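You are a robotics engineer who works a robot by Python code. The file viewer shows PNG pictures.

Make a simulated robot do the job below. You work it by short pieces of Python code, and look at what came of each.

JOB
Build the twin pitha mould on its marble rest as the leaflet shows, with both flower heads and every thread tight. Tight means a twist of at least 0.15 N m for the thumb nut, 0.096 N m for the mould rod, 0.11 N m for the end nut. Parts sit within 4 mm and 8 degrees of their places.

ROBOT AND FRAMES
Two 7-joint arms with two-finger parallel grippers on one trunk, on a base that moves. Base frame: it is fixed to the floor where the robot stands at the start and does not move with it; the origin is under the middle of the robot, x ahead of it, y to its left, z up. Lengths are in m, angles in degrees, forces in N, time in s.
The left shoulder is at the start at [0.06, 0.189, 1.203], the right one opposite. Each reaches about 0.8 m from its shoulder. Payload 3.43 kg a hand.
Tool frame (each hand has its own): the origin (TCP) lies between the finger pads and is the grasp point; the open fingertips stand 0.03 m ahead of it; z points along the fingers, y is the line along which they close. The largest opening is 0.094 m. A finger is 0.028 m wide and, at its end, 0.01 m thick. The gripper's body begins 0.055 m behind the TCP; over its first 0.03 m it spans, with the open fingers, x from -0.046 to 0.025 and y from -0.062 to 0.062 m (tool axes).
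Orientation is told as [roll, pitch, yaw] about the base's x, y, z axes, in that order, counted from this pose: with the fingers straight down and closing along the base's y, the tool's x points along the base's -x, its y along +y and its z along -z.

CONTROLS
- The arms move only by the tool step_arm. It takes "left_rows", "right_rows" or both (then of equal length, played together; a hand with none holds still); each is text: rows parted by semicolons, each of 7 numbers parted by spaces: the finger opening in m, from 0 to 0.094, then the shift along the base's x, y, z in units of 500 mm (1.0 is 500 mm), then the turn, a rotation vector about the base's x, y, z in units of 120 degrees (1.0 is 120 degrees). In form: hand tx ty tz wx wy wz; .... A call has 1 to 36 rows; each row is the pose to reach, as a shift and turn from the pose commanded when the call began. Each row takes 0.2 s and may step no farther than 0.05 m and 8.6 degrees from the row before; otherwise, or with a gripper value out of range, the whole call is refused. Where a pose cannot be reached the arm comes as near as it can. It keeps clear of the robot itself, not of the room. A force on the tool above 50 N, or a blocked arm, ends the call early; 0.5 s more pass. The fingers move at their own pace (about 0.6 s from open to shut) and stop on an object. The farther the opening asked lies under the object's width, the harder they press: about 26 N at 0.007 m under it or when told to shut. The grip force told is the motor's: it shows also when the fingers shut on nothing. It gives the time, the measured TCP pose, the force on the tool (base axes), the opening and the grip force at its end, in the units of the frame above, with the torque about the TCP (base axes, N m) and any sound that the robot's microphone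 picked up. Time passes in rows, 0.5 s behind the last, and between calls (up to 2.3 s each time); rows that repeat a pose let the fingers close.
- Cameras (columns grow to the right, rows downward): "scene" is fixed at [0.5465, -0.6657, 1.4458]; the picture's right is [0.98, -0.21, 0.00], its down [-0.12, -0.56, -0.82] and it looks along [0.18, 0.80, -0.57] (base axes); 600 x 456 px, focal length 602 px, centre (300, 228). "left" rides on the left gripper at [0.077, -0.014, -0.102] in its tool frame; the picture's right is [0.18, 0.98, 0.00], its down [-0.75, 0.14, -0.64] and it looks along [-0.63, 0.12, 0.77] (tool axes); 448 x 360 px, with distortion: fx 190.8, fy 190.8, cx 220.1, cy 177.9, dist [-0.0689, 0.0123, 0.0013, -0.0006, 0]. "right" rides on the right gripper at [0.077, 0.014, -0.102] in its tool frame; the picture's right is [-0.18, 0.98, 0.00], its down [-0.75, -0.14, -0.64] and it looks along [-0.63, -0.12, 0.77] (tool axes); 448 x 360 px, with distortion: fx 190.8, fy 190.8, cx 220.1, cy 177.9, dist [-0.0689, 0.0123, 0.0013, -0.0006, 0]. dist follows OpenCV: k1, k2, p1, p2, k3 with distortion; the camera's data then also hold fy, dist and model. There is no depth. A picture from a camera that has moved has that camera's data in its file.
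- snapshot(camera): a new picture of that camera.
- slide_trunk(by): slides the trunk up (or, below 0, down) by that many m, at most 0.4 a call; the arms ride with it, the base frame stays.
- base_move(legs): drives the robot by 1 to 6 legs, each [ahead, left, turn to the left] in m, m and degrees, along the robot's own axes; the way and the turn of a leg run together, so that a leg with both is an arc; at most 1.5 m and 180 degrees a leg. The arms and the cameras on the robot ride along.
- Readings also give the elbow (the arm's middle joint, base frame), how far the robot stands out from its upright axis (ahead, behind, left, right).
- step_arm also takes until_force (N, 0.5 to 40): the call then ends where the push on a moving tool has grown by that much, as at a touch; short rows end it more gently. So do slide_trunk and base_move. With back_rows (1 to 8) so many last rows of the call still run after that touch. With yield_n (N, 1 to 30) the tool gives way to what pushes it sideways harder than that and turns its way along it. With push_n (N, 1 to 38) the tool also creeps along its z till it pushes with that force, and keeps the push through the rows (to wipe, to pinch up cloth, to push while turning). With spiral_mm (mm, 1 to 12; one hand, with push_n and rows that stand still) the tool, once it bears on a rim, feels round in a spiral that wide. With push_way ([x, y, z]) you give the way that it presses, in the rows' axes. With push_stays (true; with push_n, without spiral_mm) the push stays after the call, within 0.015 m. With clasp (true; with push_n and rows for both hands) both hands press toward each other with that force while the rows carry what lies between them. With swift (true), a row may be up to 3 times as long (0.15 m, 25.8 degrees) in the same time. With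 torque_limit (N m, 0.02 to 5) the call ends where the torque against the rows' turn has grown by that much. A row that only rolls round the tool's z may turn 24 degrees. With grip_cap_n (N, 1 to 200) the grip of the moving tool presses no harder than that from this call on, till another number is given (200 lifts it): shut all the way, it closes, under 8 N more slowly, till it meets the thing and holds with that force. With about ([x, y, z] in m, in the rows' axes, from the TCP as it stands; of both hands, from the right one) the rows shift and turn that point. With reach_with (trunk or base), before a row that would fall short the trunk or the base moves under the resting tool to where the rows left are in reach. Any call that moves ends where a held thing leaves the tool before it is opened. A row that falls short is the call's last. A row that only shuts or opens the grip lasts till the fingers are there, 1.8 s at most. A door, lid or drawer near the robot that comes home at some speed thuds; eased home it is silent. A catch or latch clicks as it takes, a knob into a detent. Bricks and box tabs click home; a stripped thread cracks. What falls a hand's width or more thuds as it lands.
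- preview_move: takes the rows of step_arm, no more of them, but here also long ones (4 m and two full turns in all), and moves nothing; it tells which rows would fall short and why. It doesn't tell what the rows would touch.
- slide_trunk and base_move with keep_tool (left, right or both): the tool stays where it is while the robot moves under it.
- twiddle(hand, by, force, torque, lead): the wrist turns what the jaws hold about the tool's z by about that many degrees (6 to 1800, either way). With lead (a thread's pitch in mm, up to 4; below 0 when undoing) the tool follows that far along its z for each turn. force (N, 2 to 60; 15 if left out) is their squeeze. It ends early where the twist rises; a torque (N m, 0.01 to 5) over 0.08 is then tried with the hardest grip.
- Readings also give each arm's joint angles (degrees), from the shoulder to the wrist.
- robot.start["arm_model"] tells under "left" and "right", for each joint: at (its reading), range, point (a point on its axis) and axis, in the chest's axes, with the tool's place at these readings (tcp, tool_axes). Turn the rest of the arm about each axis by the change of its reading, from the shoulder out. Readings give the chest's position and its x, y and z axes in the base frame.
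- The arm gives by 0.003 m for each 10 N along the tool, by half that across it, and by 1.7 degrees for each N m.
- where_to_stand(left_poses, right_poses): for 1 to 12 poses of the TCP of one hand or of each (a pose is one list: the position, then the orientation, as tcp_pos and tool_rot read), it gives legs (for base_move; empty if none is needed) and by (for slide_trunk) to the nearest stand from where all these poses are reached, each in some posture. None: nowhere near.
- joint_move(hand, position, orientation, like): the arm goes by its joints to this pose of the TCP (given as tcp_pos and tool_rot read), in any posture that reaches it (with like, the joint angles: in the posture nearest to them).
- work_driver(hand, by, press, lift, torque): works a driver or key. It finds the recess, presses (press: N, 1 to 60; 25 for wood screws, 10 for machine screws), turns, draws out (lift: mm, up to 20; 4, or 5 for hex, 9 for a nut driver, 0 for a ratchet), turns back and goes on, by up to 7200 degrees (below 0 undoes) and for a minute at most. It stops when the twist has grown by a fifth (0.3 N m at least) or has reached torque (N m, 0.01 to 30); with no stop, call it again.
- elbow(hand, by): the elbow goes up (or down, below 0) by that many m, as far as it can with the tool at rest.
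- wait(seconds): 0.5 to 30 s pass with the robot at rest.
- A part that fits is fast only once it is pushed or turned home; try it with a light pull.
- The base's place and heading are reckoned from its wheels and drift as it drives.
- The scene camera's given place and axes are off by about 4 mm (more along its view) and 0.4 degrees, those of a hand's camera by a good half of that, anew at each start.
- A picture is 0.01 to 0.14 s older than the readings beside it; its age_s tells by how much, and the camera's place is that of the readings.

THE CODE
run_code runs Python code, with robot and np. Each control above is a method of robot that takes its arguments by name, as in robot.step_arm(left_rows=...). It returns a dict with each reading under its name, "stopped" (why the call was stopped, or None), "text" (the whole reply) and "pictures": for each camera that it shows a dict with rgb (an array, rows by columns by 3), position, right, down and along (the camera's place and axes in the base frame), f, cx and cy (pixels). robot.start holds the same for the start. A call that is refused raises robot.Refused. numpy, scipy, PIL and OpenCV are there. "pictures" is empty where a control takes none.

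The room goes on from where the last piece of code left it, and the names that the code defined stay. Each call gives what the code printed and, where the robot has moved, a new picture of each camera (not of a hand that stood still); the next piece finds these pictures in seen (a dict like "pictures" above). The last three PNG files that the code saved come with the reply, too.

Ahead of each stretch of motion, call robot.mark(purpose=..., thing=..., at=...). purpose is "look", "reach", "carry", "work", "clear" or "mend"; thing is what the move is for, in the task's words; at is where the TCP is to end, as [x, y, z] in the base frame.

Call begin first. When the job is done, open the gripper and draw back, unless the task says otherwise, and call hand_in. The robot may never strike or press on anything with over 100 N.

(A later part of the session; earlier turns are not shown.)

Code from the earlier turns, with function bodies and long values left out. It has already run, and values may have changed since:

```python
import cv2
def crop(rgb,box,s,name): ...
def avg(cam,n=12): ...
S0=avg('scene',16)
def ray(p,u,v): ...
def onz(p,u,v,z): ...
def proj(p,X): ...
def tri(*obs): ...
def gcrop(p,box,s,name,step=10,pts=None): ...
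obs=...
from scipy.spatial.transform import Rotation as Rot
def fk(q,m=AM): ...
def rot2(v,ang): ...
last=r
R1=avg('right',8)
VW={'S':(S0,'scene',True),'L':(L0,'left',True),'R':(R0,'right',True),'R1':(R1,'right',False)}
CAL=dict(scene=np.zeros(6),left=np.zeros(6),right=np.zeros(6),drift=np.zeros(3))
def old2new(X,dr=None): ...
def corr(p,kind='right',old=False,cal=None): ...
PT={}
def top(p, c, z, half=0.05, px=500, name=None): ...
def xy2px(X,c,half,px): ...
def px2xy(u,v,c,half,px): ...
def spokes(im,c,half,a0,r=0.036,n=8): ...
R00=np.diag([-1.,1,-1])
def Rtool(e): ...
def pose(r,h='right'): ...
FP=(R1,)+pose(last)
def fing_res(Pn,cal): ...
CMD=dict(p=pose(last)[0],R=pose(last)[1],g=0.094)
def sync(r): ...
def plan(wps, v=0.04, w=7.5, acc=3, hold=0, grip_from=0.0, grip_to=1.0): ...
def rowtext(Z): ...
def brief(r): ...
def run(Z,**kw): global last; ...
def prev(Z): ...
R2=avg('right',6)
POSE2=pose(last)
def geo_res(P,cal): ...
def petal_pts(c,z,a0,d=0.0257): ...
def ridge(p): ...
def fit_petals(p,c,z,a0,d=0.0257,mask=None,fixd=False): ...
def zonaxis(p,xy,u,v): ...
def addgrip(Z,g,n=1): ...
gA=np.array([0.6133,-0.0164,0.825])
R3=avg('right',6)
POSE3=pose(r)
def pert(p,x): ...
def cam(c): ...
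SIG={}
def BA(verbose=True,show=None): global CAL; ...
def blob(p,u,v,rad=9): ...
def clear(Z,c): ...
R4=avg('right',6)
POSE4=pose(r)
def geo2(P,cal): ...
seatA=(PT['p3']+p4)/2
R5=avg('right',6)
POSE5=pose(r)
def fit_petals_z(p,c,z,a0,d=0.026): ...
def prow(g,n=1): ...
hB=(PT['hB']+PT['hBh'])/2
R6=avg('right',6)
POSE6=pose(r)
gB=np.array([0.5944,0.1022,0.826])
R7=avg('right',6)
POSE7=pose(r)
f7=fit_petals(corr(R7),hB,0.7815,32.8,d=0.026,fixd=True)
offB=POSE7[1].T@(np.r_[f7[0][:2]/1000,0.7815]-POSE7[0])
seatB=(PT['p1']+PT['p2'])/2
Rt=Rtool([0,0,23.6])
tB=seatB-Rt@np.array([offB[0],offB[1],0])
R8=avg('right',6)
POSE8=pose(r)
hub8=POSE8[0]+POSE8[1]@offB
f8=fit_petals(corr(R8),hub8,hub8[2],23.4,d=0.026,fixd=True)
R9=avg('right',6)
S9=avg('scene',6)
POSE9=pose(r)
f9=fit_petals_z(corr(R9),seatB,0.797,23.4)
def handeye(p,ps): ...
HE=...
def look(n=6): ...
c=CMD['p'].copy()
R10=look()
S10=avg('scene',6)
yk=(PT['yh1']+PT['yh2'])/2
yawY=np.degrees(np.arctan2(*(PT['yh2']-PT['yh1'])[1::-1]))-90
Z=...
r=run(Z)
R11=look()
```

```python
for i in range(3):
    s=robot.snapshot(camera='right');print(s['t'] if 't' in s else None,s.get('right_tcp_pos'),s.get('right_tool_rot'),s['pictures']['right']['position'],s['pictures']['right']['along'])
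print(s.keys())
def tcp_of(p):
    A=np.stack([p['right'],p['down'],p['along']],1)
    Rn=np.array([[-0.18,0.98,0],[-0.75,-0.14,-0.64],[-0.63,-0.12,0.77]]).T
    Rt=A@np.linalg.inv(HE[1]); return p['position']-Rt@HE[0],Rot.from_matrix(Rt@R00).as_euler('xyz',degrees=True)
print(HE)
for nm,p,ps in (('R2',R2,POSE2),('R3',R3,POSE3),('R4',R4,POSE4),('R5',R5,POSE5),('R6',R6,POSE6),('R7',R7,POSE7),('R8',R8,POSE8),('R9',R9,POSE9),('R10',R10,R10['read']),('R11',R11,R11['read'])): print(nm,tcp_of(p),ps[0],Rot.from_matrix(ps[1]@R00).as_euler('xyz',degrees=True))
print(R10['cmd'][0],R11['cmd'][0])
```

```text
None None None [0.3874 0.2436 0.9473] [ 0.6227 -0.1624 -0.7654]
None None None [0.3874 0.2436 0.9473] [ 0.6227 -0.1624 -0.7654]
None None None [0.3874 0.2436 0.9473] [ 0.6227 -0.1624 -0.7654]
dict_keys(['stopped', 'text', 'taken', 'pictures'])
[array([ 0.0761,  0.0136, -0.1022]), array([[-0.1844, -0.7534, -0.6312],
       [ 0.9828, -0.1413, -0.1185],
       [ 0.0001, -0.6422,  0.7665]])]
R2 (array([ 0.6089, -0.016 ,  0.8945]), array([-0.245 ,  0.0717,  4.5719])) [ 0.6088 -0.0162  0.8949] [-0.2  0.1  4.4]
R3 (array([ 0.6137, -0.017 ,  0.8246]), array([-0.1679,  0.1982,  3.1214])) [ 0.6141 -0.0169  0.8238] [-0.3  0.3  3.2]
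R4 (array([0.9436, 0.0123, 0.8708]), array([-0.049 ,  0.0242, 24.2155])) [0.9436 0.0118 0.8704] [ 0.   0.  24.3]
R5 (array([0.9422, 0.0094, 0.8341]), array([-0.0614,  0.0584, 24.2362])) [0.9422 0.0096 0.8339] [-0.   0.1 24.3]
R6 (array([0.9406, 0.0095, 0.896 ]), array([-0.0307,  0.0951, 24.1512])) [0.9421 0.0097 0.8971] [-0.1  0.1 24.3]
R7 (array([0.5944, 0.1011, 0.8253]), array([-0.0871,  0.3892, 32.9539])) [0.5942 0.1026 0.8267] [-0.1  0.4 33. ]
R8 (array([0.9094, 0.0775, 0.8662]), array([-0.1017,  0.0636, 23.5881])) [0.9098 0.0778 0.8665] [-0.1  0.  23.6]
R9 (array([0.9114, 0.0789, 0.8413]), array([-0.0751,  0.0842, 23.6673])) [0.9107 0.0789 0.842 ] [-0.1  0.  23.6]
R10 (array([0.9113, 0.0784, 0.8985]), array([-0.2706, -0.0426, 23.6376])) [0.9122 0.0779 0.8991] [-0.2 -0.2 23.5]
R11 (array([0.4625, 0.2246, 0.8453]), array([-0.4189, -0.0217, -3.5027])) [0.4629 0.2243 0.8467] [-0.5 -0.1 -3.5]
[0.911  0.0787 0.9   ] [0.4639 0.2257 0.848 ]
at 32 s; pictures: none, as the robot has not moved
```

```python
U_,_,Vt_=np.linalg.svd(HE[1]);HE[1]=U_@Vt_
BIAS=np.array([0,0,-0.001])
def snap_pose(p):
    A=np.stack([p['right'],p['down'],p['along']],1);U,_,Vt=np.linalg.svd(A);Rt=U@Vt@HE[1].T
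    return np.array(p['position'])-Rt@HE[0],Rt
def repose(p,read,cmd=None):
    sp=snap_pose(p)
    pos=(sp[0]+read[0])/2 if cmd is None else (sp[0]+read[0]+2*(np.array(cmd)+BIAS))/4
    Rt=Rot.from_matrix(np.array([sp[1],read[1]])).mean().as_matrix()
    q=dict(p);A=Rt@HE[1];q.update(position=pos+Rt@HE[0],right=A[:,0],down=A[:,1],along=A[:,2],tcp=(pos,Rt));return q
def look(n=6,usecmd=True):
    p=avg('right',n);return repose(p,pose(last),CMD['p'] if usecmd else None)
raw=dict(R2=(R2,POSE2,(0.6085,-0.016,0.895)),R3=(R3,POSE3,gA),R4=(R4,POSE4,(0.943,0.012,0.872)),R5=(R5,POSE5,(0.9422,0.0092,0.835)),R6=(R6,POSE6,(0.9422,0.0092,0.897)),R7=(R7,POSE7,gB),R8=(R8,POSE8,(tB[0],tB[1],0.868)),R9=(R9,POSE9,(0.911,0.0787,0.8427)),R10=(R10,R10['read'],R10['cmd'][0]),R11=(R11,R11['read'],R11['cmd'][0]))
for k,v in raw.items(): VW[k]=(repose(*v),'right',False)
VW['R1']=(repose(R1,(FP[1],FP[2])),'right',False); FP=(VW['R1'][0],)+VW['R1'][0]['tcp']
POSE2=VW['R2'][0]['tcp']
def hubpix(c,guess,z,a):
    p=cam(c);f=fit_petals_z(p,guess,z,a);return tuple(proj(p,np.r_[f[0][:2],f[0][3]]/1000)[0]-.5)
obs['sAh']={c:hubpix(c,seatA,0.797,23.2) for c in('R6','R8','R9','R10')}
obs['sBh']={c:hubpix(c,seatB,0.797,23.4) for c in('R10',)}
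for nm,g in(('sAh',seatA),('sBh',seatB)):
    p=corr(S10,'scene',True);f=fit_petals(p,g,0.798,23.3,d=0.026,fixd=True);obs[nm]['S']=tuple(proj(p,np.r_[f[0][:2]/1000,0.798])[0]-.5)
obs['sA']=dict(R8=(124.0,173.3),R9=(110.3,194.8),R10=(138.2,148.9),R6=(220.8,136.2),S=(475.7,283.1))
obs['sB']=dict(R10=(221.1,134.1),S=(441.0,257.0))
obs['yh1']['R11']=(186.25,130.5);obs['yh2']['R11']=(265.5,117.6);obs['ytip']['R11']=(225.5,134.8)
for c in('S','L','R','R1'):SIG[('ytip',c)]=1.0
obs['p1']['R6']=blob(R6,292,73,12);obs['p2']['R6']=blob(R6,289.7,122,11)
def geo3(P,cal):
    o=list((P['sA']-P['sAh'])[:2]/0.0003)+list((P['sB']-P['sBh'])[:2]/0.0003)+list((P['ytip']-(P['yh1']+P['yh2'])/2)[:2]/0.0003)
    return o+[(P['sA']-P['sB'])[2]/0.0003,(P['sAh']-P['sBh'])[2]/0.0003,((P['sA']-P['sAh'])-(P['hB']-P['hBh']))[2]/0.0003]
extra=[fing_res,geo_res,geo2,geo3]
BA()
print('boss top',zonaxis(cam('R11'),PT['ytip'],225.7,130.4),'holes',np.linalg.norm(PT['yh1']-PT['yh2']),'studs',np.linalg.norm(PT['sA']-PT['sB']))
print(np.degrees(np.arctan2(*(PT['yh2']-PT['yh1'])[1::-1]))-90,np.degrees(np.arctan2(*(PT['sBh']-PT['sAh'])[1::-1]))-90)
gcrop(S0,(155,240,185,288),20,'a.png',step=5)
gcrop(R1,(105,120,135,170),20,'b.png',step=5)
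```

```text
scene [ 0.1  3.1 -2.9] [-0.25  0.25  0.12] sd [2.6 2.2 1.6]
left [-0.8  1.2 -4.7] [ 0.06 -0.13  0.12] sd [1.4 1.4 1.4]
right [-1.8 -3.2  5.9] [ 0.08  0.11 -0.09] sd [0.4 0.6 0.9]
drift [-0.0005 -0.    ] 4.23290967464202
{'R9': ([-0.0, -0.2, 0.1], [-0.04, 0.0, -0.03]), 'R10': ([0.1, 0.1, 0.1], [0.01, -0.0, 0.02]), 'R11': ([-0.1, -0.1, -0.0], [-0.03, 0.02, -0.01])}
hA [ 0.6121 -0.0163  0.8339] sd [0.5 0.5 1. ] {'S': 0.3, 'L': 0.3, 'R2': 0.4}
hB [0.594  0.102  0.8335] sd [0.5 0.5 1. ] {'S': 0.4, 'L': 0.3, 'R1': 0.7, 'R2': 0.3, 'R3': 0.4}
wheel [0.5927 0.2871 0.8328] sd [0.9 1.  1.3] {'S': 0.4, 'L': 0.4, 'R': 0.3, 'R1': 0.5}
n1 [0.6329 0.2164 0.7815] sd [0.7 0.8 1.1] {'S': 0.1, 'L': 0.2, 'R1': 0.5, 'R2': 0.4}
n2 [0.7053 0.1518 0.7814] sd [0.7 0.7 1.1] {'S': 0.2, 'L': 0.2, 'R2': 0.2, 'R3': 0.2}
red [0.6854 0.0255 0.7801] sd [0.7 0.6 1.1] {'S': 0.1, 'L': 0.3, 'R2': 0.4, 'R3': 0.4}
rodtip [ 0.7493 -0.021   0.9552] sd [0.7 0.8 1.1] {'S': 0.1, 'L': 0.1}
rodcol [ 0.7492 -0.021   0.8517] sd [0.7 0.8 1.2] {'S': 0.1, 'L': 0.1}
yh1 [0.4615 0.1891 0.7726] sd [0.6 0.5 1.1] {'S': 0.4, 'L': 0.2, 'R': 0.2, 'R1': 0.5, 'R11': 0.1}
yh2 [0.4665 0.2648 0.7726] sd [0.7 0.6 1.1] {'S': 0.1, 'L': 0.1, 'R': 0.2, 'R1': 0.3, 'R11': 0.0}
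ytip [0.464  0.2269 0.7938] sd [0.6 0.5 1.3] {'S': 0.2, 'L': 1.7, 'R': 0.1, 'R1': 1.7, 'R11': 0.3}
m1 [0.3927 0.2587 0.7667] sd [0.8 0.8 1.1] {'S': 0.2, 'L': 0.2, 'R': 0.3}
m2 [0.639  0.3679 0.7666] sd [1.  1.1 1.2] {'S': 0.3, 'L': 0.1, 'R': 0.4, 'R1': 0.3}
m3 [ 0.5764 -0.1603  0.7669] sd [0.5 0.6 1. ] {'S': 0.5, 'R': 1.1, 'R2': 0.2, 'R3': 0.1}
hAh [ 0.612  -0.0164  0.7787] sd [0.5 0.5 1.1] {'S': 0.6, 'L': 0.5, 'R2': 0.1}
hBh [0.5942 0.102  0.779 ] sd [0.5 0.5 1. ] {'S': 0.7, 'L': 0.5, 'R1': 0.7, 'R2': 0.1, 'R3': 0.3}
p1 [0.8881 0.0675 0.7873] sd [0.6 0.7 1.4] {'S': 0.1, 'R4': 0.1, 'R5': 0.2, 'R6': 0.1}
p2 [0.9359 0.0882 0.7873] sd [0.8 0.8 1.5] {'S': 0.1, 'R4': 0.2, 'R5': 0.1, 'R6': 0.2}
p3 [ 0.9181 -0.0026  0.7874] sd [0.7 0.6 1.4] {'S': 0.3, 'R4': 0.1}
c2 [0.9418 0.1684 0.7831] sd [1.  1.6 1.5] {'S': 0.1, 'R4': 0.4, 'R5': 0.4}
c3 [ 1.0286 -0.0322  0.7831] sd [1.3 0.7 1.5] {'S': 0.1, 'R4': 0.2, 'R5': 0.2}
c4 [ 0.9122 -0.0818  0.7832] sd [0.8 0.8 1.5] {'S': 0.9, 'R4': 0.5}
sAh [0.9417 0.0079 0.7944] sd [0.6 0.4 1.1] {'R6': 0.2, 'R8': 0.3, 'R9': 0.3, 'R10': 0.2, 'S': 0.2}
sBh [0.9112 0.0775 0.7946] sd [0.7 0.5 1.2] {'R10': 0.6, 'S': 0.1}
sA [0.9414 0.0078 0.8486] sd [0.6 0.4 1.1] {'R8': 0.2, 'R9': 0.1, 'R10': 0.2, 'R6': 0.3, 'S': 0.2}
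sB [0.9109 0.0774 0.8485] sd [0.6 0.5 1.1] {'R10': 0.5, 'S': 0.2}
boss top (np.float64(0.7858), np.float64(0.5)) holes 0.0759117711547144 studs 0.07601426864661233
-3.8088168094998025 23.667728443267777
at 32 s; pictures: a.png, b.png
```

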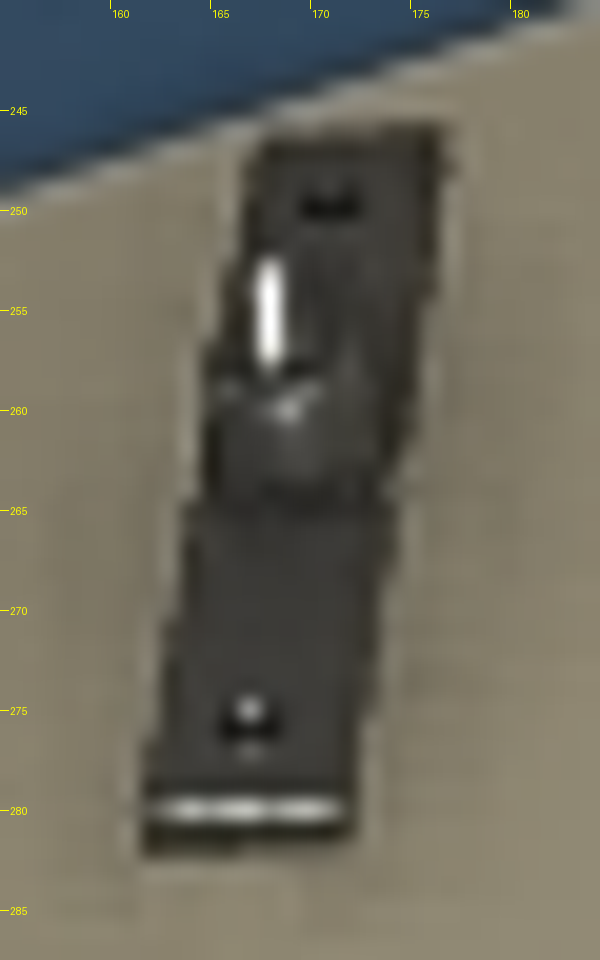

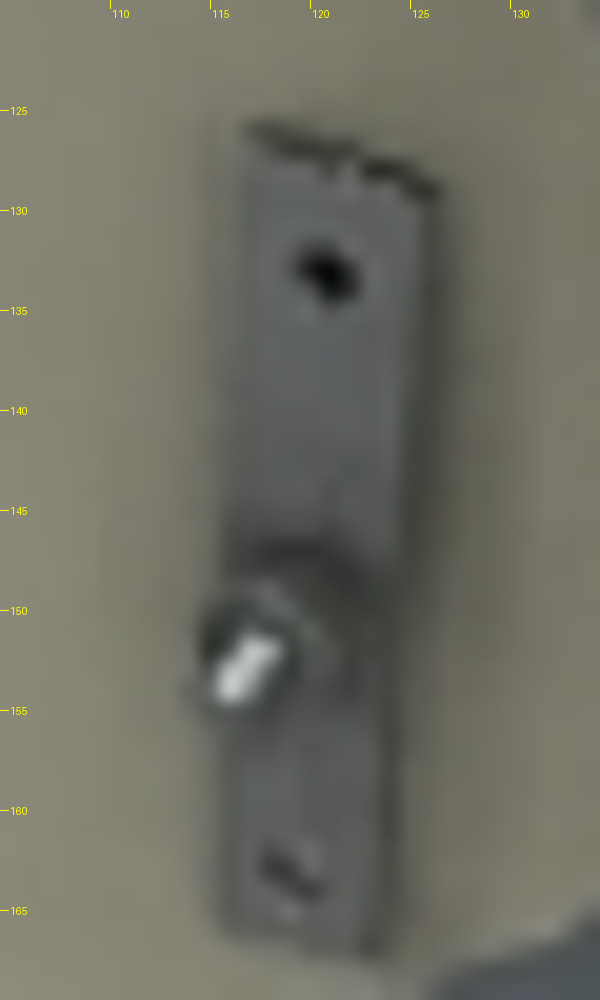

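```python
FO=[(0.0939,(157.5,143.5),(285.7,121)),(0.0509,(184.3,138.5),(255.0,126)),(0.0356,(194.5,136.7),(244.2,127.6)),(0.0115,(209.2,133.7),(227.8,130.3))]
TOOLCAM=dict(R1);TOOLCAM.update(position=HE[0],right=HE[1][:,0],down=HE[1][:,1],along=HE[1][:,2])
obs['fing']={};PT['fing']=np.array([0,0.0013,0.])
def fing_res(P,cal):
    dx,dg,dz=P['fing'];pc=corr(TOOLCAM,'right',False,cal);F=[];U=[]
    for w,a,b in FO:
        F+=[[0.014+dx,-w/2-dg,0.03+dz],[0.014+dx,w/2+dg,0.03+dz]];U+=[a,b]
    F+=[[-0.014-dx,-0.047-dg,0.03+dz],[-0.014-dx,0.047+dg,0.03+dz],[-0.014-dx,-0.02545-dg,0.03+dz]];U+=[(169,170.5),(284.5,154.5),(193.8,166.5)]
    e=proj(pc,np.array(F))-.5-np.array(U)
    return list(e.ravel()/0.5)+[dx/0.001,dg/0.003,dz/0.0007]
extra=[fing_res,geo_res,geo2,geo3]
BA();print(np.round(fing_res(PT,CAL),1))
print('boss top',zonaxis(cam('R11'),PT['ytip'],225.7,130.4))
```

```text
scene [ 0.2  2.8 -3. ] [-0.22  0.22  0.12] sd [2.6 2.1 1.5]
left [-0.6  1.6 -5.5] [ 0.04 -0.11  0.12] sd [1.3 1.4 1.3]
right [-1.5 -2.9  5. ] [ 0.04  0.1  -0.1 ] sd [0.3 0.5 0.9]
drift [-0.0005  0.    ] 4.22848879600936
{'R9': ([-0.0, -0.2, 0.1], [-0.04, 0.0, -0.03]), 'R10': ([0.1, 0.1, 0.1], [0.01, -0.0, 0.01]), 'R11': ([-0.1, -0.2, -0.0], [-0.03, 0.02, -0.02])}
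hA [ 0.6119 -0.0161  0.8348] sd [0.5 0.4 1. ] {'S': 0.2, 'L': 0.3, 'R2': 0.3}
hB [0.5937 0.1022 0.8344] sd [0.5 0.5 1. ] {'S': 0.5, 'L': 0.3, 'R1': 0.8, 'R2': 0.3, 'R3': 0.4}
wheel [0.5925 0.2873 0.8338] sd [0.9 1.  1.3] {'S': 0.4, 'L': 0.4, 'R': 0.3, 'R1': 0.5}
n1 [0.6326 0.2166 0.7824] sd [0.7 0.8 1.1] {'S': 0.1, 'L': 0.2, 'R1': 0.5, 'R2': 0.4}
n2 [0.7051 0.152  0.7824] sd [0.7 0.7 1.1] {'S': 0.2, 'L': 0.2, 'R2': 0.2, 'R3': 0.2}
red [0.6852 0.0258 0.7811] sd [0.7 0.5 1.1] {'S': 0.1, 'L': 0.3, 'R2': 0.4, 'R3': 0.4}
rodtip [ 0.7491 -0.0208  0.9561] sd [0.7 0.7 1.1] {'S': 0.1, 'L': 0.1}
rodcol [ 0.749  -0.0208  0.8526] sd [0.7 0.7 1.2] {'S': 0.1, 'L': 0.1}
yh1 [0.4613 0.1894 0.7735] sd [0.5 0.5 1.1] {'S': 0.4, 'L': 0.1, 'R': 0.2, 'R1': 0.5, 'R11': 0.1}
yh2 [0.4663 0.2651 0.7735] sd [0.6 0.5 1.1] {'S': 0.1, 'L': 0.1, 'R': 0.2, 'R1': 0.3, 'R11': 0.0}
ytip [0.4638 0.2272 0.7947] sd [0.6 0.5 1.3] {'S': 0.2, 'L': 1.8, 'R': 0.1, 'R1': 1.7, 'R11': 0.3}
m1 [0.3924 0.2589 0.7677] sd [0.7 0.8 1.1] {'S': 0.1, 'L': 0.2, 'R': 0.3}
m2 [0.6388 0.3682 0.7676] sd [0.9 1.1 1.1] {'S': 0.3, 'L': 0.1, 'R': 0.3, 'R1': 0.3}
m3 [ 0.5763 -0.1601  0.7678] sd [0.5 0.6 1. ] {'S': 0.5, 'R': 1.1, 'R2': 0.2, 'R3': 0.1}
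hAh [ 0.6118 -0.0161  0.7796] sd [0.5 0.4 1.1] {'S': 0.6, 'L': 0.5, 'R2': 0.1}
hBh [0.5939 0.1022 0.7799] sd [0.5 0.5 1. ] {'S': 0.7, 'L': 0.5, 'R1': 0.7, 'R2': 0.1, 'R3': 0.3}
p1 [0.8877 0.0677 0.7883] sd [0.5 0.6 1.4] {'S': 0.1, 'R4': 0.1, 'R5': 0.2, 'R6': 0.1}
p2 [0.9355 0.0884 0.7883] sd [0.7 0.8 1.5] {'S': 0.1, 'R4': 0.2, 'R5': 0.2, 'R6': 0.2}
p3 [ 0.9177 -0.0024  0.7884] sd [0.6 0.5 1.4] {'S': 0.3, 'R4': 0.1}
c2 [0.9414 0.1685 0.7841] sd [1.  1.5 1.4] {'S': 0.1, 'R4': 0.4, 'R5': 0.4}
c3 [ 1.0282 -0.032   0.7841] sd [1.3 0.7 1.5] {'S': 0.1, 'R4': 0.2, 'R5': 0.2}
c4 [ 0.9119 -0.0816  0.7842] sd [0.8 0.7 1.4] {'S': 0.9, 'R4': 0.5}
sAh [0.9413 0.0081 0.7954] sd [0.6 0.3 1.1] {'R6': 0.2, 'R8': 0.3, 'R9': 0.3, 'R10': 0.2, 'S': 0.2}
sBh [0.9108 0.0777 0.7955] sd [0.6 0.5 1.1] {'R10': 0.6, 'S': 0.1}
sA [0.941  0.008  0.8495] sd [0.6 0.3 1. ] {'R8': 0.2, 'R9': 0.1, 'R10': 0.2, 'R6': 0.3, 'S': 0.2}
sB [0.9105 0.0776 0.8494] sd [0.6 0.4 1.1] {'R10': 0.5, 'S': 0.2}
fing [-0.0005  0.0007 -0.0001] sd [0.2 0.2 0.7] {}
[-1.  -1.1 -0.1  0.6 -0.2 -0.8  0.2  0.3 -0.6 -0.7  0.4  0.6  2.  -0.2 -0.2  0.7  0.4  0.4  0.4 -2.3  0.2  0.8 -0.5  0.2 -0.2]
boss top (np.float64(0.7867), np.float64(0.5))
at 32 s; pictures: none, as the robot has not moved
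```

```python
gY=np.array([0.4638,0.2273,0.8077])
Z=plan([(gY,-3.8,0.028)],v=0.018,acc=2,hold=1);Z=addgrip(Z,0)
r=run(Z)
R12=look()
def darkblob(p,u,v,rad=7):
    x0,y0=int(round(u))-rad,int(round(v))-rad
    g=cv2.resize(p['rgb'][y0:y0+2*rad+1,x0:x0+2*rad+1].astype(float).mean(2),None,fx=8,fy=8,interpolation=cv2.INTER_CUBIC)
    ring=np.r_[g[0],g[-1],g[:,0],g[:,-1]]
    m=g<(np.median(ring)+np.percentile(g,5))/2
    from scipy.ndimage import label,binary_fill_holes
    lb,n=label(m);i=np.argmax([ (lb[24:-24,24:-24]==k).sum() for k in range(1,n+1)])+1
    m=binary_fill_holes(lb==i);yy,xx=np.nonzero(m)
    return (x0+(xx.mean()+.5)/8-.5,y0+(yy.mean()+.5)/8-.5),2*np.sqrt(m.sum()/np.pi)/8
gcrop(R12,(140,100,310,200),8,'a.png',pts=proj(corr(R12),np.array([PT['yh1'],PT['yh2'],PT['ytip']]))-.5)
```

```text
t 33.5 stopped None pos [0.4632, 0.2255, 0.8063] rot [0.0, -0.1, -3.4] F [-0.2, -1.1, 0.0] T [-0.03, 0.0, 0.0] w 0.0132 gf 25.9 q [27.3, 60.4, 20.8, 87.4, -0.2, 11.2, 93.5] chest z 1.202
    {'right_mean force': [0.15, -0.29, -0.62], "right joints allow a turn about the tool's z of": [80.0, -260.0]}
at 34 s; pictures: scene, right, a.png
```

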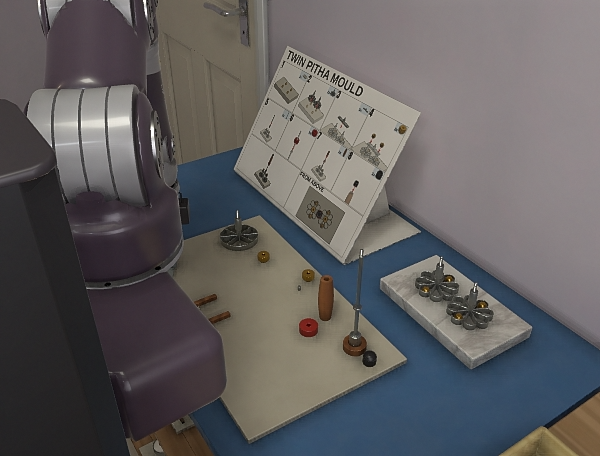

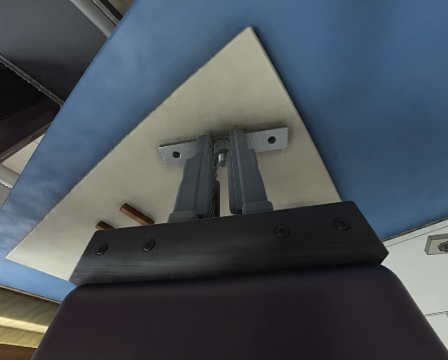

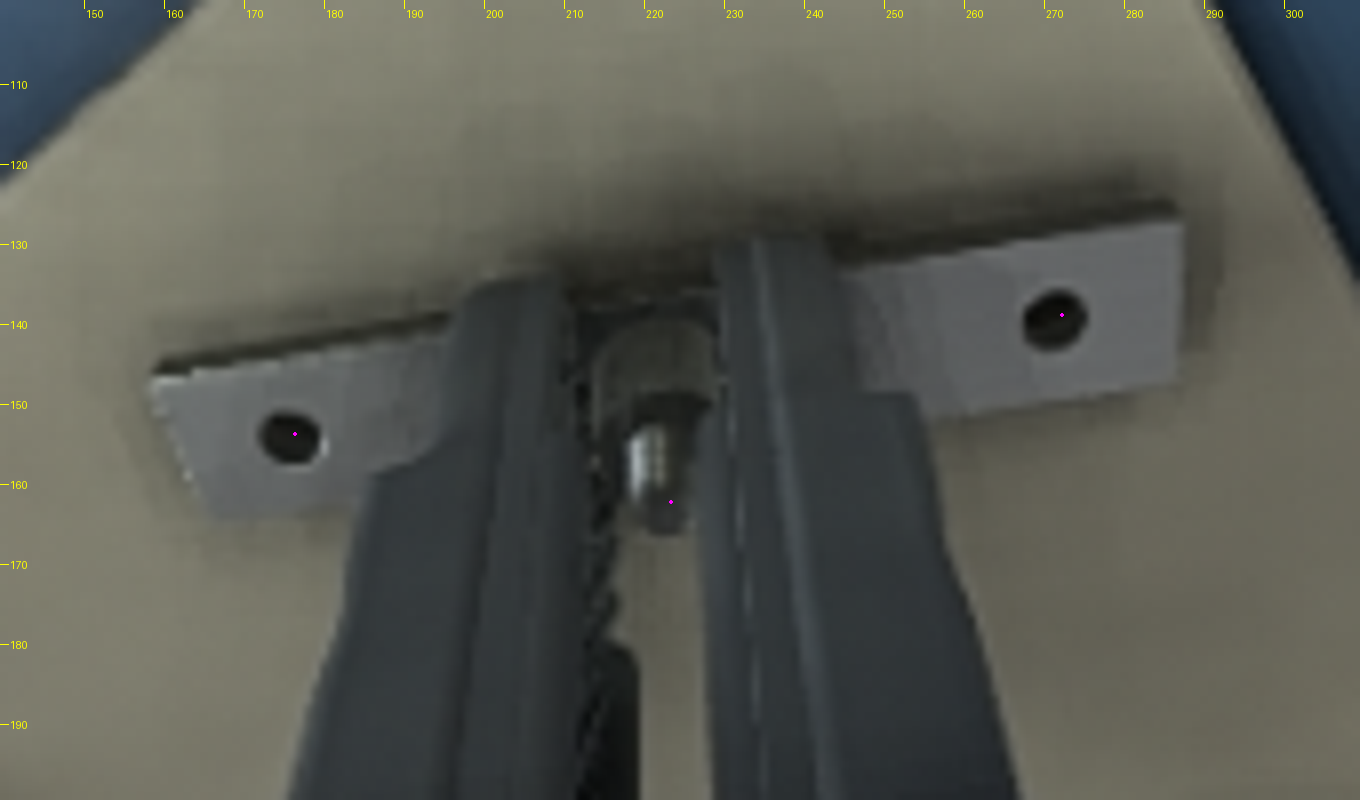

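```python
TC=corr(TOOLCAM)
h1,d1=darkblob(R12,175.5,154);h2,d2=darkblob(R12,271,139);print(h1,d1,h2,d2)
def holes_tool(h1,h2):
    best=min(np.arange(0.02,0.05,0.0001),key=lambda z:abs(np.linalg.norm(onz(TC,h1[0]+.5,h1[1]+.5,z)-onz(TC,h2[0]+.5,h2[1]+.5,z))-0.0759))
    return onz(TC,h1[0]+.5,h1[1]+.5,best),onz(TC,h2[0]+.5,h2[1]+.5,best)
H1,H2=holes_tool(h1,h2);print(H1,H2,'hole dia',d1/190.8*0.145)
def yoke_target(H1,H2,A,B):
    d=R00@(H2-H1);a_t=np.degrees(np.arctan2(d[1],d[0]));a_w=np.degrees(np.arctan2(*(B-A)[1::-1]))
    yaw=a_w-a_t; c=(A+B)/2-Rtool([0,0,yaw])@((H1+H2)/2);return c,yaw
sA=np.r_[(PT['sA'][:2]+PT['sAh'][:2])/2,PT['sA'][2]];sB=np.r_[(PT['sB'][:2]+PT['sBh'][:2])/2,PT['sB'][2]]
tY,yawT=yoke_target(H1,H2,sA,sB);print(tY,yawT)
robot.mark(purpose='carry',thing='yoke bar',at=[float(tY[0]),float(tY[1]),0.873])
Z=plan([((gY[0],gY[1],0.84),None,0),((0.55,0.185,0.915),3,0),((0.75,0.105,0.945),15,0),((0.885,0.055,0.93),22.5,0),((tY[0],tY[1],0.896),yawT,0)],v=0.04,hold=2)
print(clear(Z,PT['rodtip']));prev(Z)
r=run(Z)
R13=look();S13=avg('scene',6)
gcrop(R13,(140,100,310,200),8,'a.png',pts=proj(corr(R13),np.array([sA,sB,PT['sAh'],PT['sBh']]))-.5)
gcrop(S13,(410,225,510,325),10,'b.png')
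```

```text
(np.float64(175.75324574158705), np.float64(154.24732550893228)) 6.919952565066759 (np.float64(271.2958910034602), np.float64(139.59377162629758)) 7.582527493649278
[-0.0005 -0.038   0.0327] [-0.001   0.0379  0.0327] hole dia 0.005258873804689098
[0.9252 0.0425 0.8822] 24.048589016187094
(np.float64(0.118), array([0.7908, 0.0894, 0.9436]))
19 rows: every row is in reach
t 37.4 stopped None pos [0.926, 0.0426, 0.8933] rot [-0.1, 0.1, 24.2] F [0.1, 0.2, -0.1] T [-0.01, 0.01, 0.01] w 0.0132 gf 26.3 q [93.3, 64.4, 8.3, 67.0, -0.2, 40.4, -0.2] chest z 1.2024
    {'right_mean force': [0.31, 0.38, -0.99], "right joints allow a turn about the tool's z of": [170.0, -170.0]}
at 37 s; pictures: scene, right, a.png, b.png
```

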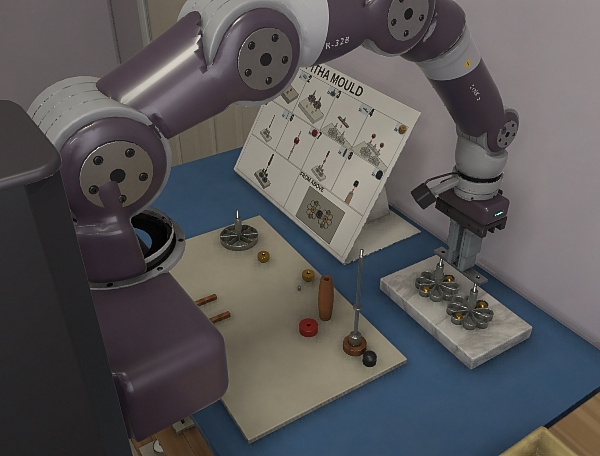

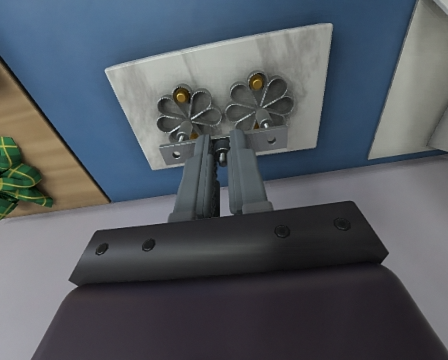

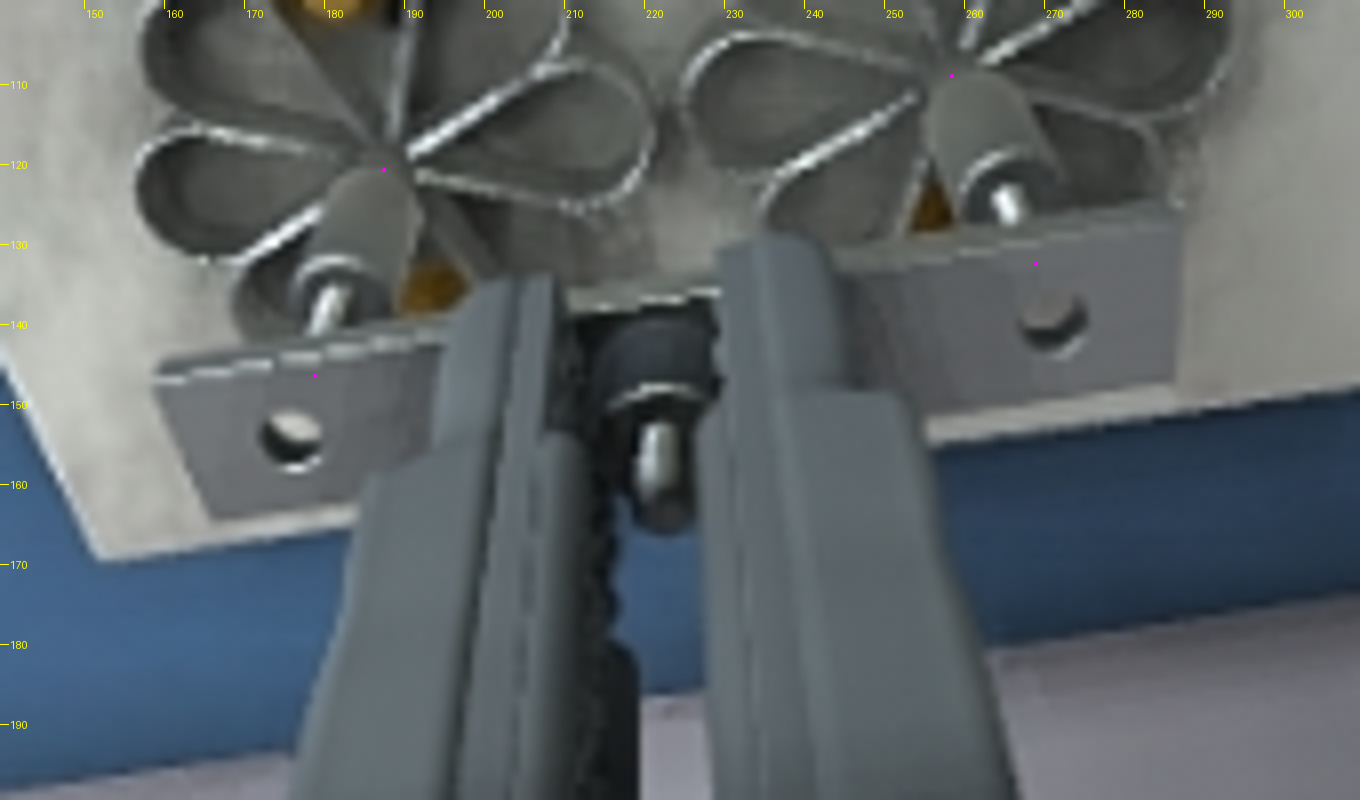

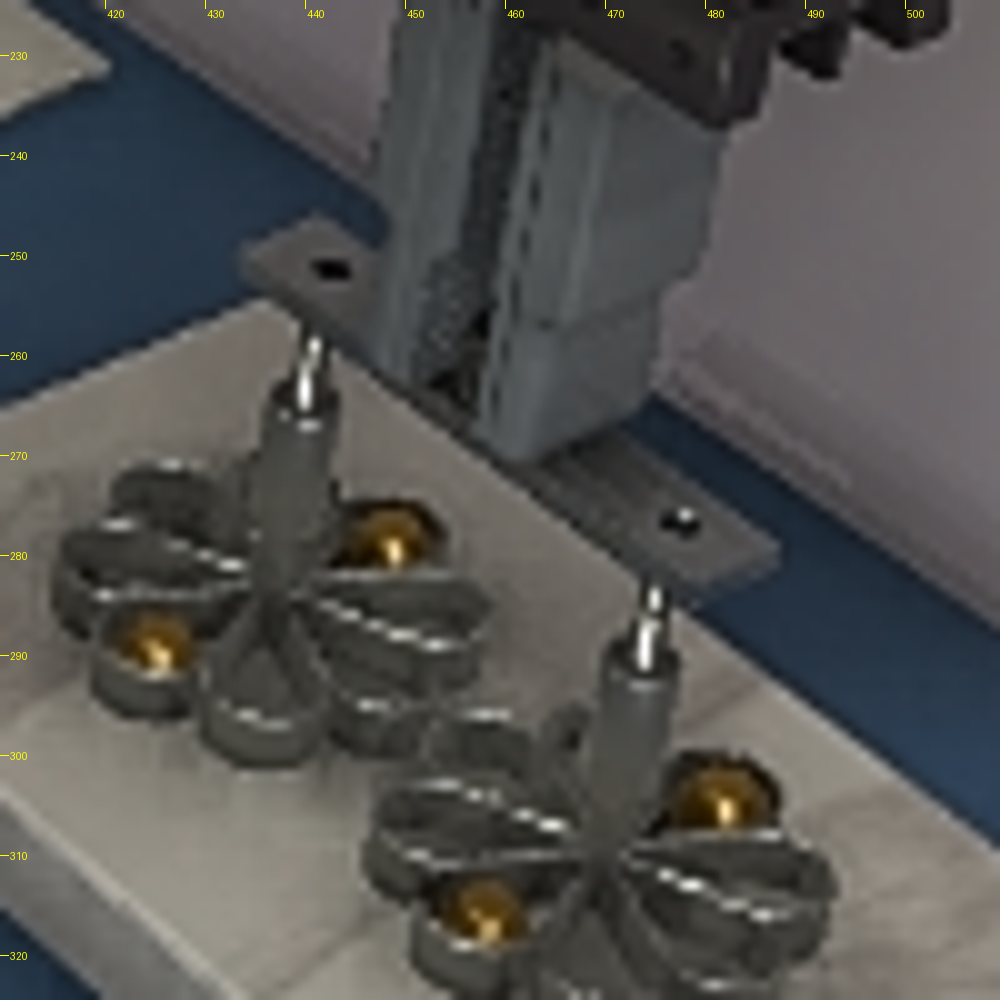

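```python
p=corr(R13);tp,tR=R13['tcp'];print(tp,Rot.from_matrix(tR@R00).as_euler('xyz',degrees=True))
W1=tp+tR@H1;W2=tp+tR@H2;print('holes',W1,W2)
fA=fit_petals(p,sA,0.7954,23.2,d=0.026);fB=fit_petals(p,sB,0.7955,23.4,d=0.026);print(fA,fB)
Sc=cam('S')
print('scene pred holes',proj(Sc,np.array([W1,W2]))-.5,'seen',darkblob(S13,477,276,5),darkblob(S13,442.2,251,5))
print('stud axis at that height',proj(Sc,np.array([[sA[0],sA[1],W1[2]],[sB[0],sB[1],W2[2]]]))-.5)
print('hand: stud axis at hole height',proj(p,np.array([[fA[0][0]/1000,fA[0][1]/1000,W1[2]],[fB[0][0]/1000,fB[0][1]/1000,W2[2]]]))-.5,h1,h2)
print('stem tops',proj(p,np.array([[fA[0][0]/1000,fA[0][1]/1000,0.835],[fB[0][0]/1000,fB[0][1]/1000,0.835]]))-.5)
print(tri((Sc,477.5,276.7),(p,h1[0]+.5,h1[1]+.5)),tri((Sc,442.7,251.4),(p,h2[0]+.5,h2[1]+.5)))
def circ(c,z,r,n=24): a=np.linspace(0,2*np.pi,n,endpoint=False);return np.c_[c[0]+r*np.cos(a),c[1]+r*np.sin(a),np.full(n,z)]
pp=np.vstack([circ(f[0][:2]/1000,0.8345,0.0063) for f in(fA,fB)]+[circ(W,W[2],0.0029,12) for W in(W1,W2)])
gcrop(R13,(165,110,290,170),12,'a.png',pts=proj(p,pp)-.5)
```

```text
[0.9255 0.0422 0.8941] [-0.1618  0.1439 24.1866]
holes [0.9415 0.0076 0.8615] [0.9108 0.077  0.8613]
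(array([940.9534,   8.1799,  22.6925,  25.8482]), np.float64(-5.783911440571117)) (array([910.8346,  78.0495,  23.1799,  25.7787]), np.float64(-5.632070680347376))
scene pred holes [[477.2824 277.049 ]
 [442.3884 251.5322]] seen ((np.float64(477.4297316384181), np.float64(277.05720338983053)), np.float64(2.65379091712523)) ((np.float64(442.7335372960373), np.float64(251.4893648018648)), np.float64(2.9214181185347106))
stud axis at that height [[477.0016 276.8935]
 [442.1665 251.3179]]
hand: stud axis at hole height [[176.5418 153.8736]
 [272.5074 139.8924]] (np.float64(175.75324574158705), np.float64(154.24732550893228)) (np.float64(271.2958910034602), np.float64(139.59377162629758))
stem tops [[181.7408 138.0908]
 [266.0487 125.2642]]
(array([0.9406, 0.0078, 0.863 ]), [0.2, 0.2]) (array([0.9099, 0.0762, 0.8632]), [0.0, 0.0])
at 37 s; pictures: a.png
```

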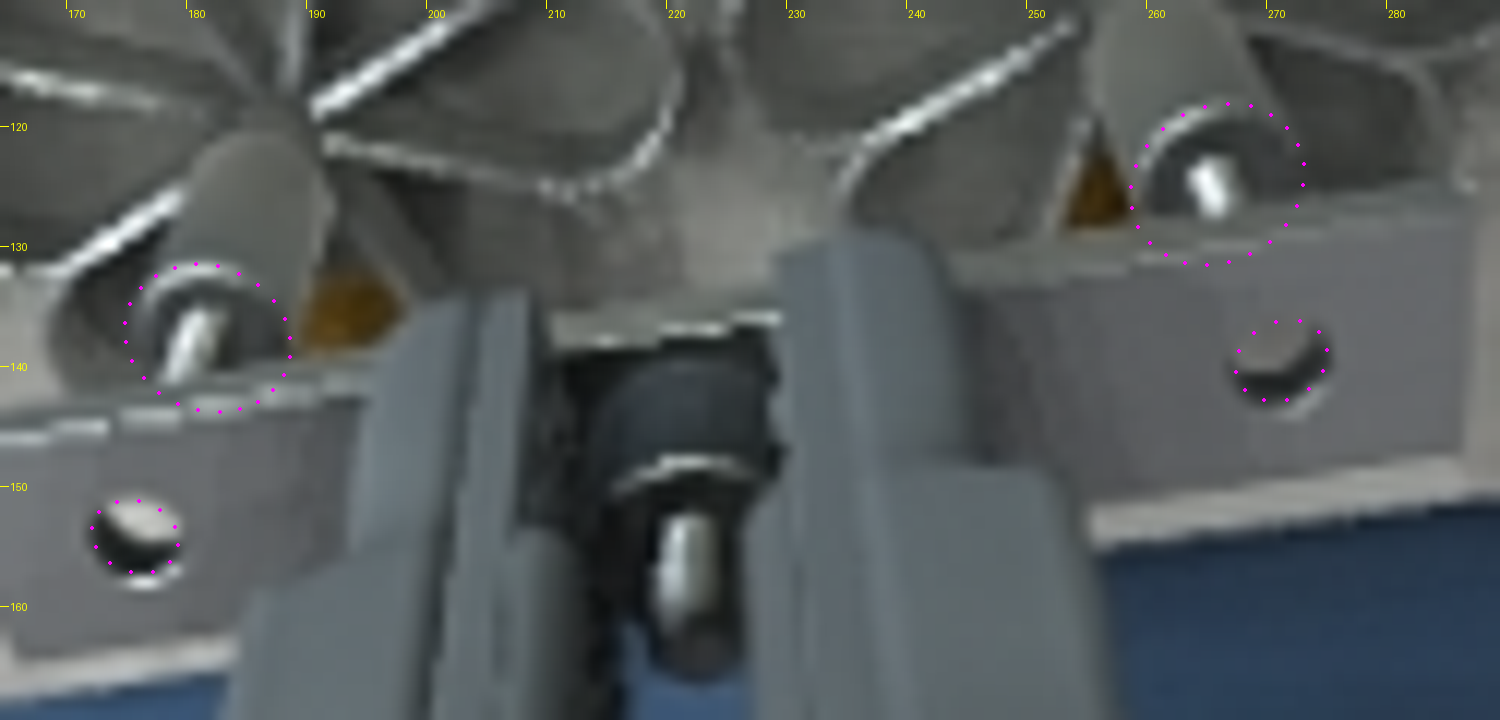

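```python
c=CMD['p']+np.array([-0.0005,0.0007,0]);yawT2=yawT-0.3
Z=plan([((c[0],c[1],0.892),yawT2,0),((c[0],c[1],0.8738),yawT2,0)],v=0.002,acc=1,hold=2)
r=run(Z,until_force=3)
R14=look();S14=avg('scene',6)
gcrop(R14,(140,100,310,200),8,'a.png')
gcrop(S14,(410,225,510,325),10,'b.png')
```

```text
t 40.4 stopped None pos [0.9255, 0.0434, 0.8728] rot [-0.2, 0.3, 23.7] F [0.6, -1.1, -0.3] T [-0.01, -0.01, -0.01] w 0.0132 gf 25.6 q [93.0, 67.8, 8.4, 64.5, -0.3, 39.5, 0.7] chest z 1.2024
    {'right_mean force': [0.14, -0.02, -0.55], "right joints allow a turn about the tool's z of": [170.0, -170.0]}
at 40 s; pictures: scene, right, a.png, b.png
```

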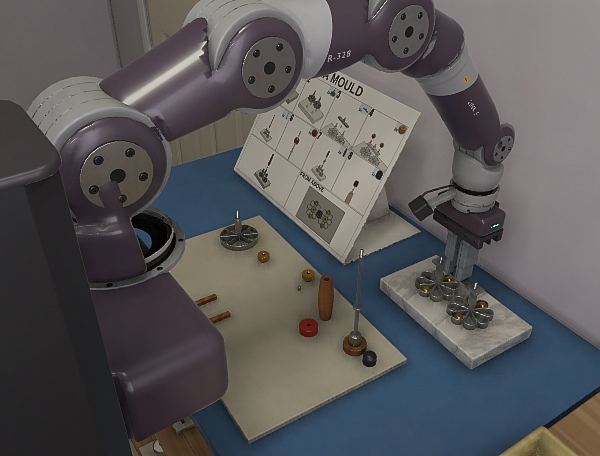

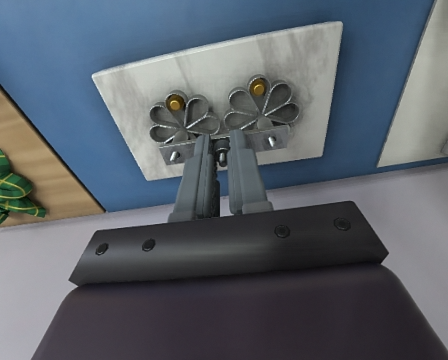

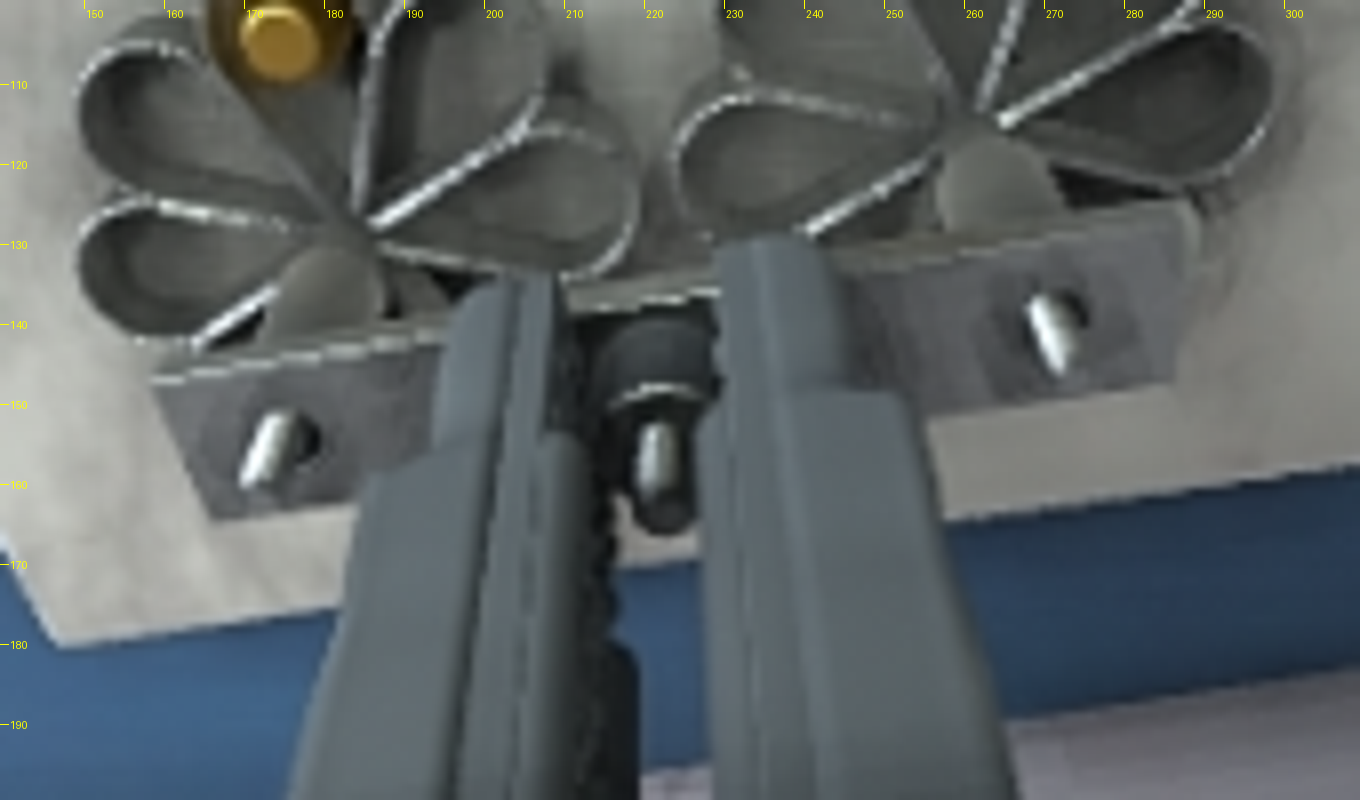

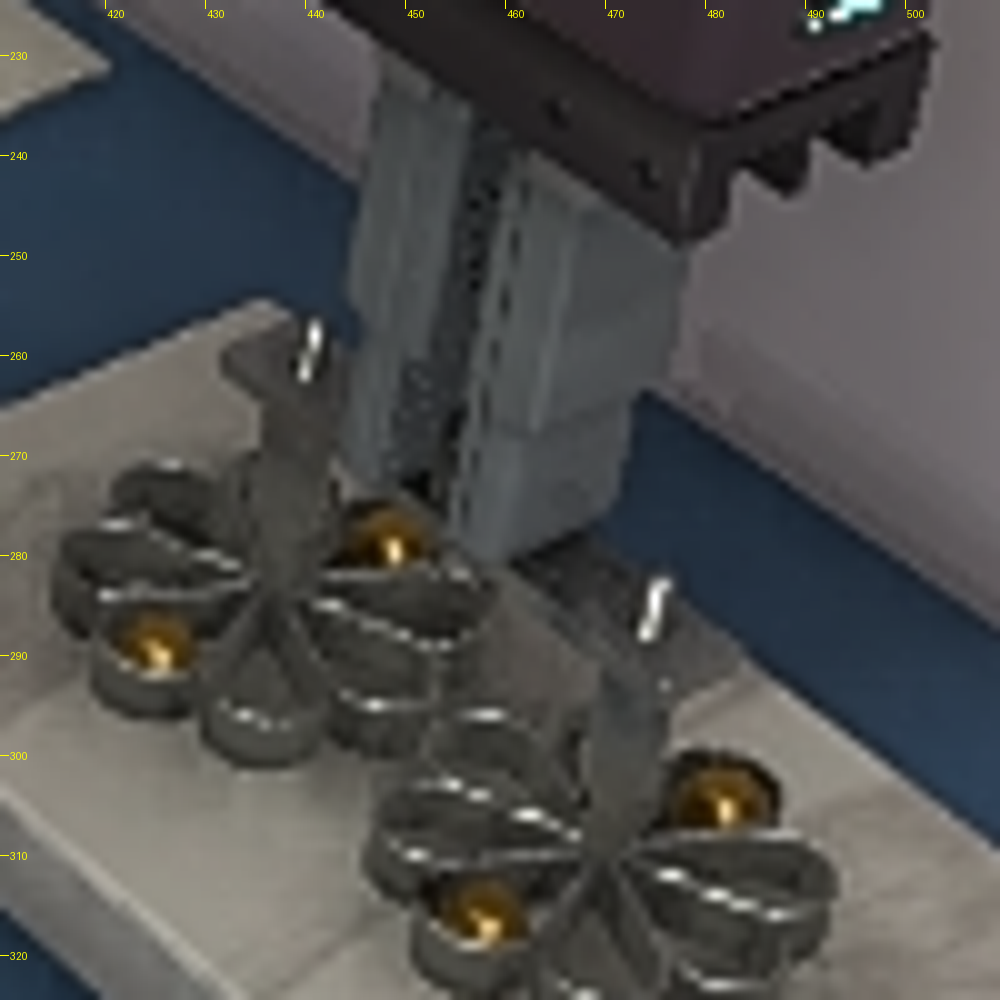

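```python
c=CMD['p'].copy()
robot.mark(purpose='clear',thing='yoke bar',at=[float(c[0]),float(c[1]),0.912])
Z=np.vstack([prow(0.03),plan([((c[0],c[1],0.912),None,0.036)],v=0.03,acc=2)]);Z[1:,6]=0.034
r=run(Z)
R15=look();S15=avg('scene',6)
n2=PT['n2']
robot.mark(purpose='reach',thing='thumb nut',at=[float(n2[0]),float(n2[1]),0.802])
Z=plan([((0.86,0.07,0.925),23.6,0.036),((0.745,0.125,0.90),23.6,0.036),((n2[0],n2[1],0.84),23.6,0.036)],v=0.04,hold=2)
r=run(Z)
R16=look();S16=avg('scene',4)
gcrop(R15,(140,70,310,180),8,'a.png')
gcrop(R16,(180,95,270,165),14,'b.png',pts=proj(corr(R16),PT['n2'])-.5,step=5)
gcrop(S16,(200,130,380,300),7,'c.png')
```

```text
t 41.9 stopped None pos [0.9262, 0.043, 0.9131] rot [0.1, 0.2, 23.7] F [-0.9, 0.5, -0.7] T [0.01, -0.01, 0.02] w 0.0341 gf 0.1 q [93.2, 62.0, 8.4, 68.2, 0.2, 41.5, 0.1] chest z 1.2024
    {"right joints allow a turn about the tool's z of": [170.0, -170.0]}
t 44.3 stopped None pos [0.7039, 0.1508, 0.8385] rot [-0.3, 0.1, 23.6] F [-0.2, -0.6, 0.5] T [-0.02, 0.0, 0.01] w 0.0362 gf 0.1 q [64.8, 56.8, 18.0, 90.6, -0.9, 14.6, 29.6] chest z 1.2022
    {'right_mean force': [0.13, 0.28, -0.38], "right joints allow a turn about the tool's z of": [140.0, -200.0]}
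at 44 s; pictures: scene, right, a.png, b.png, c.png
```

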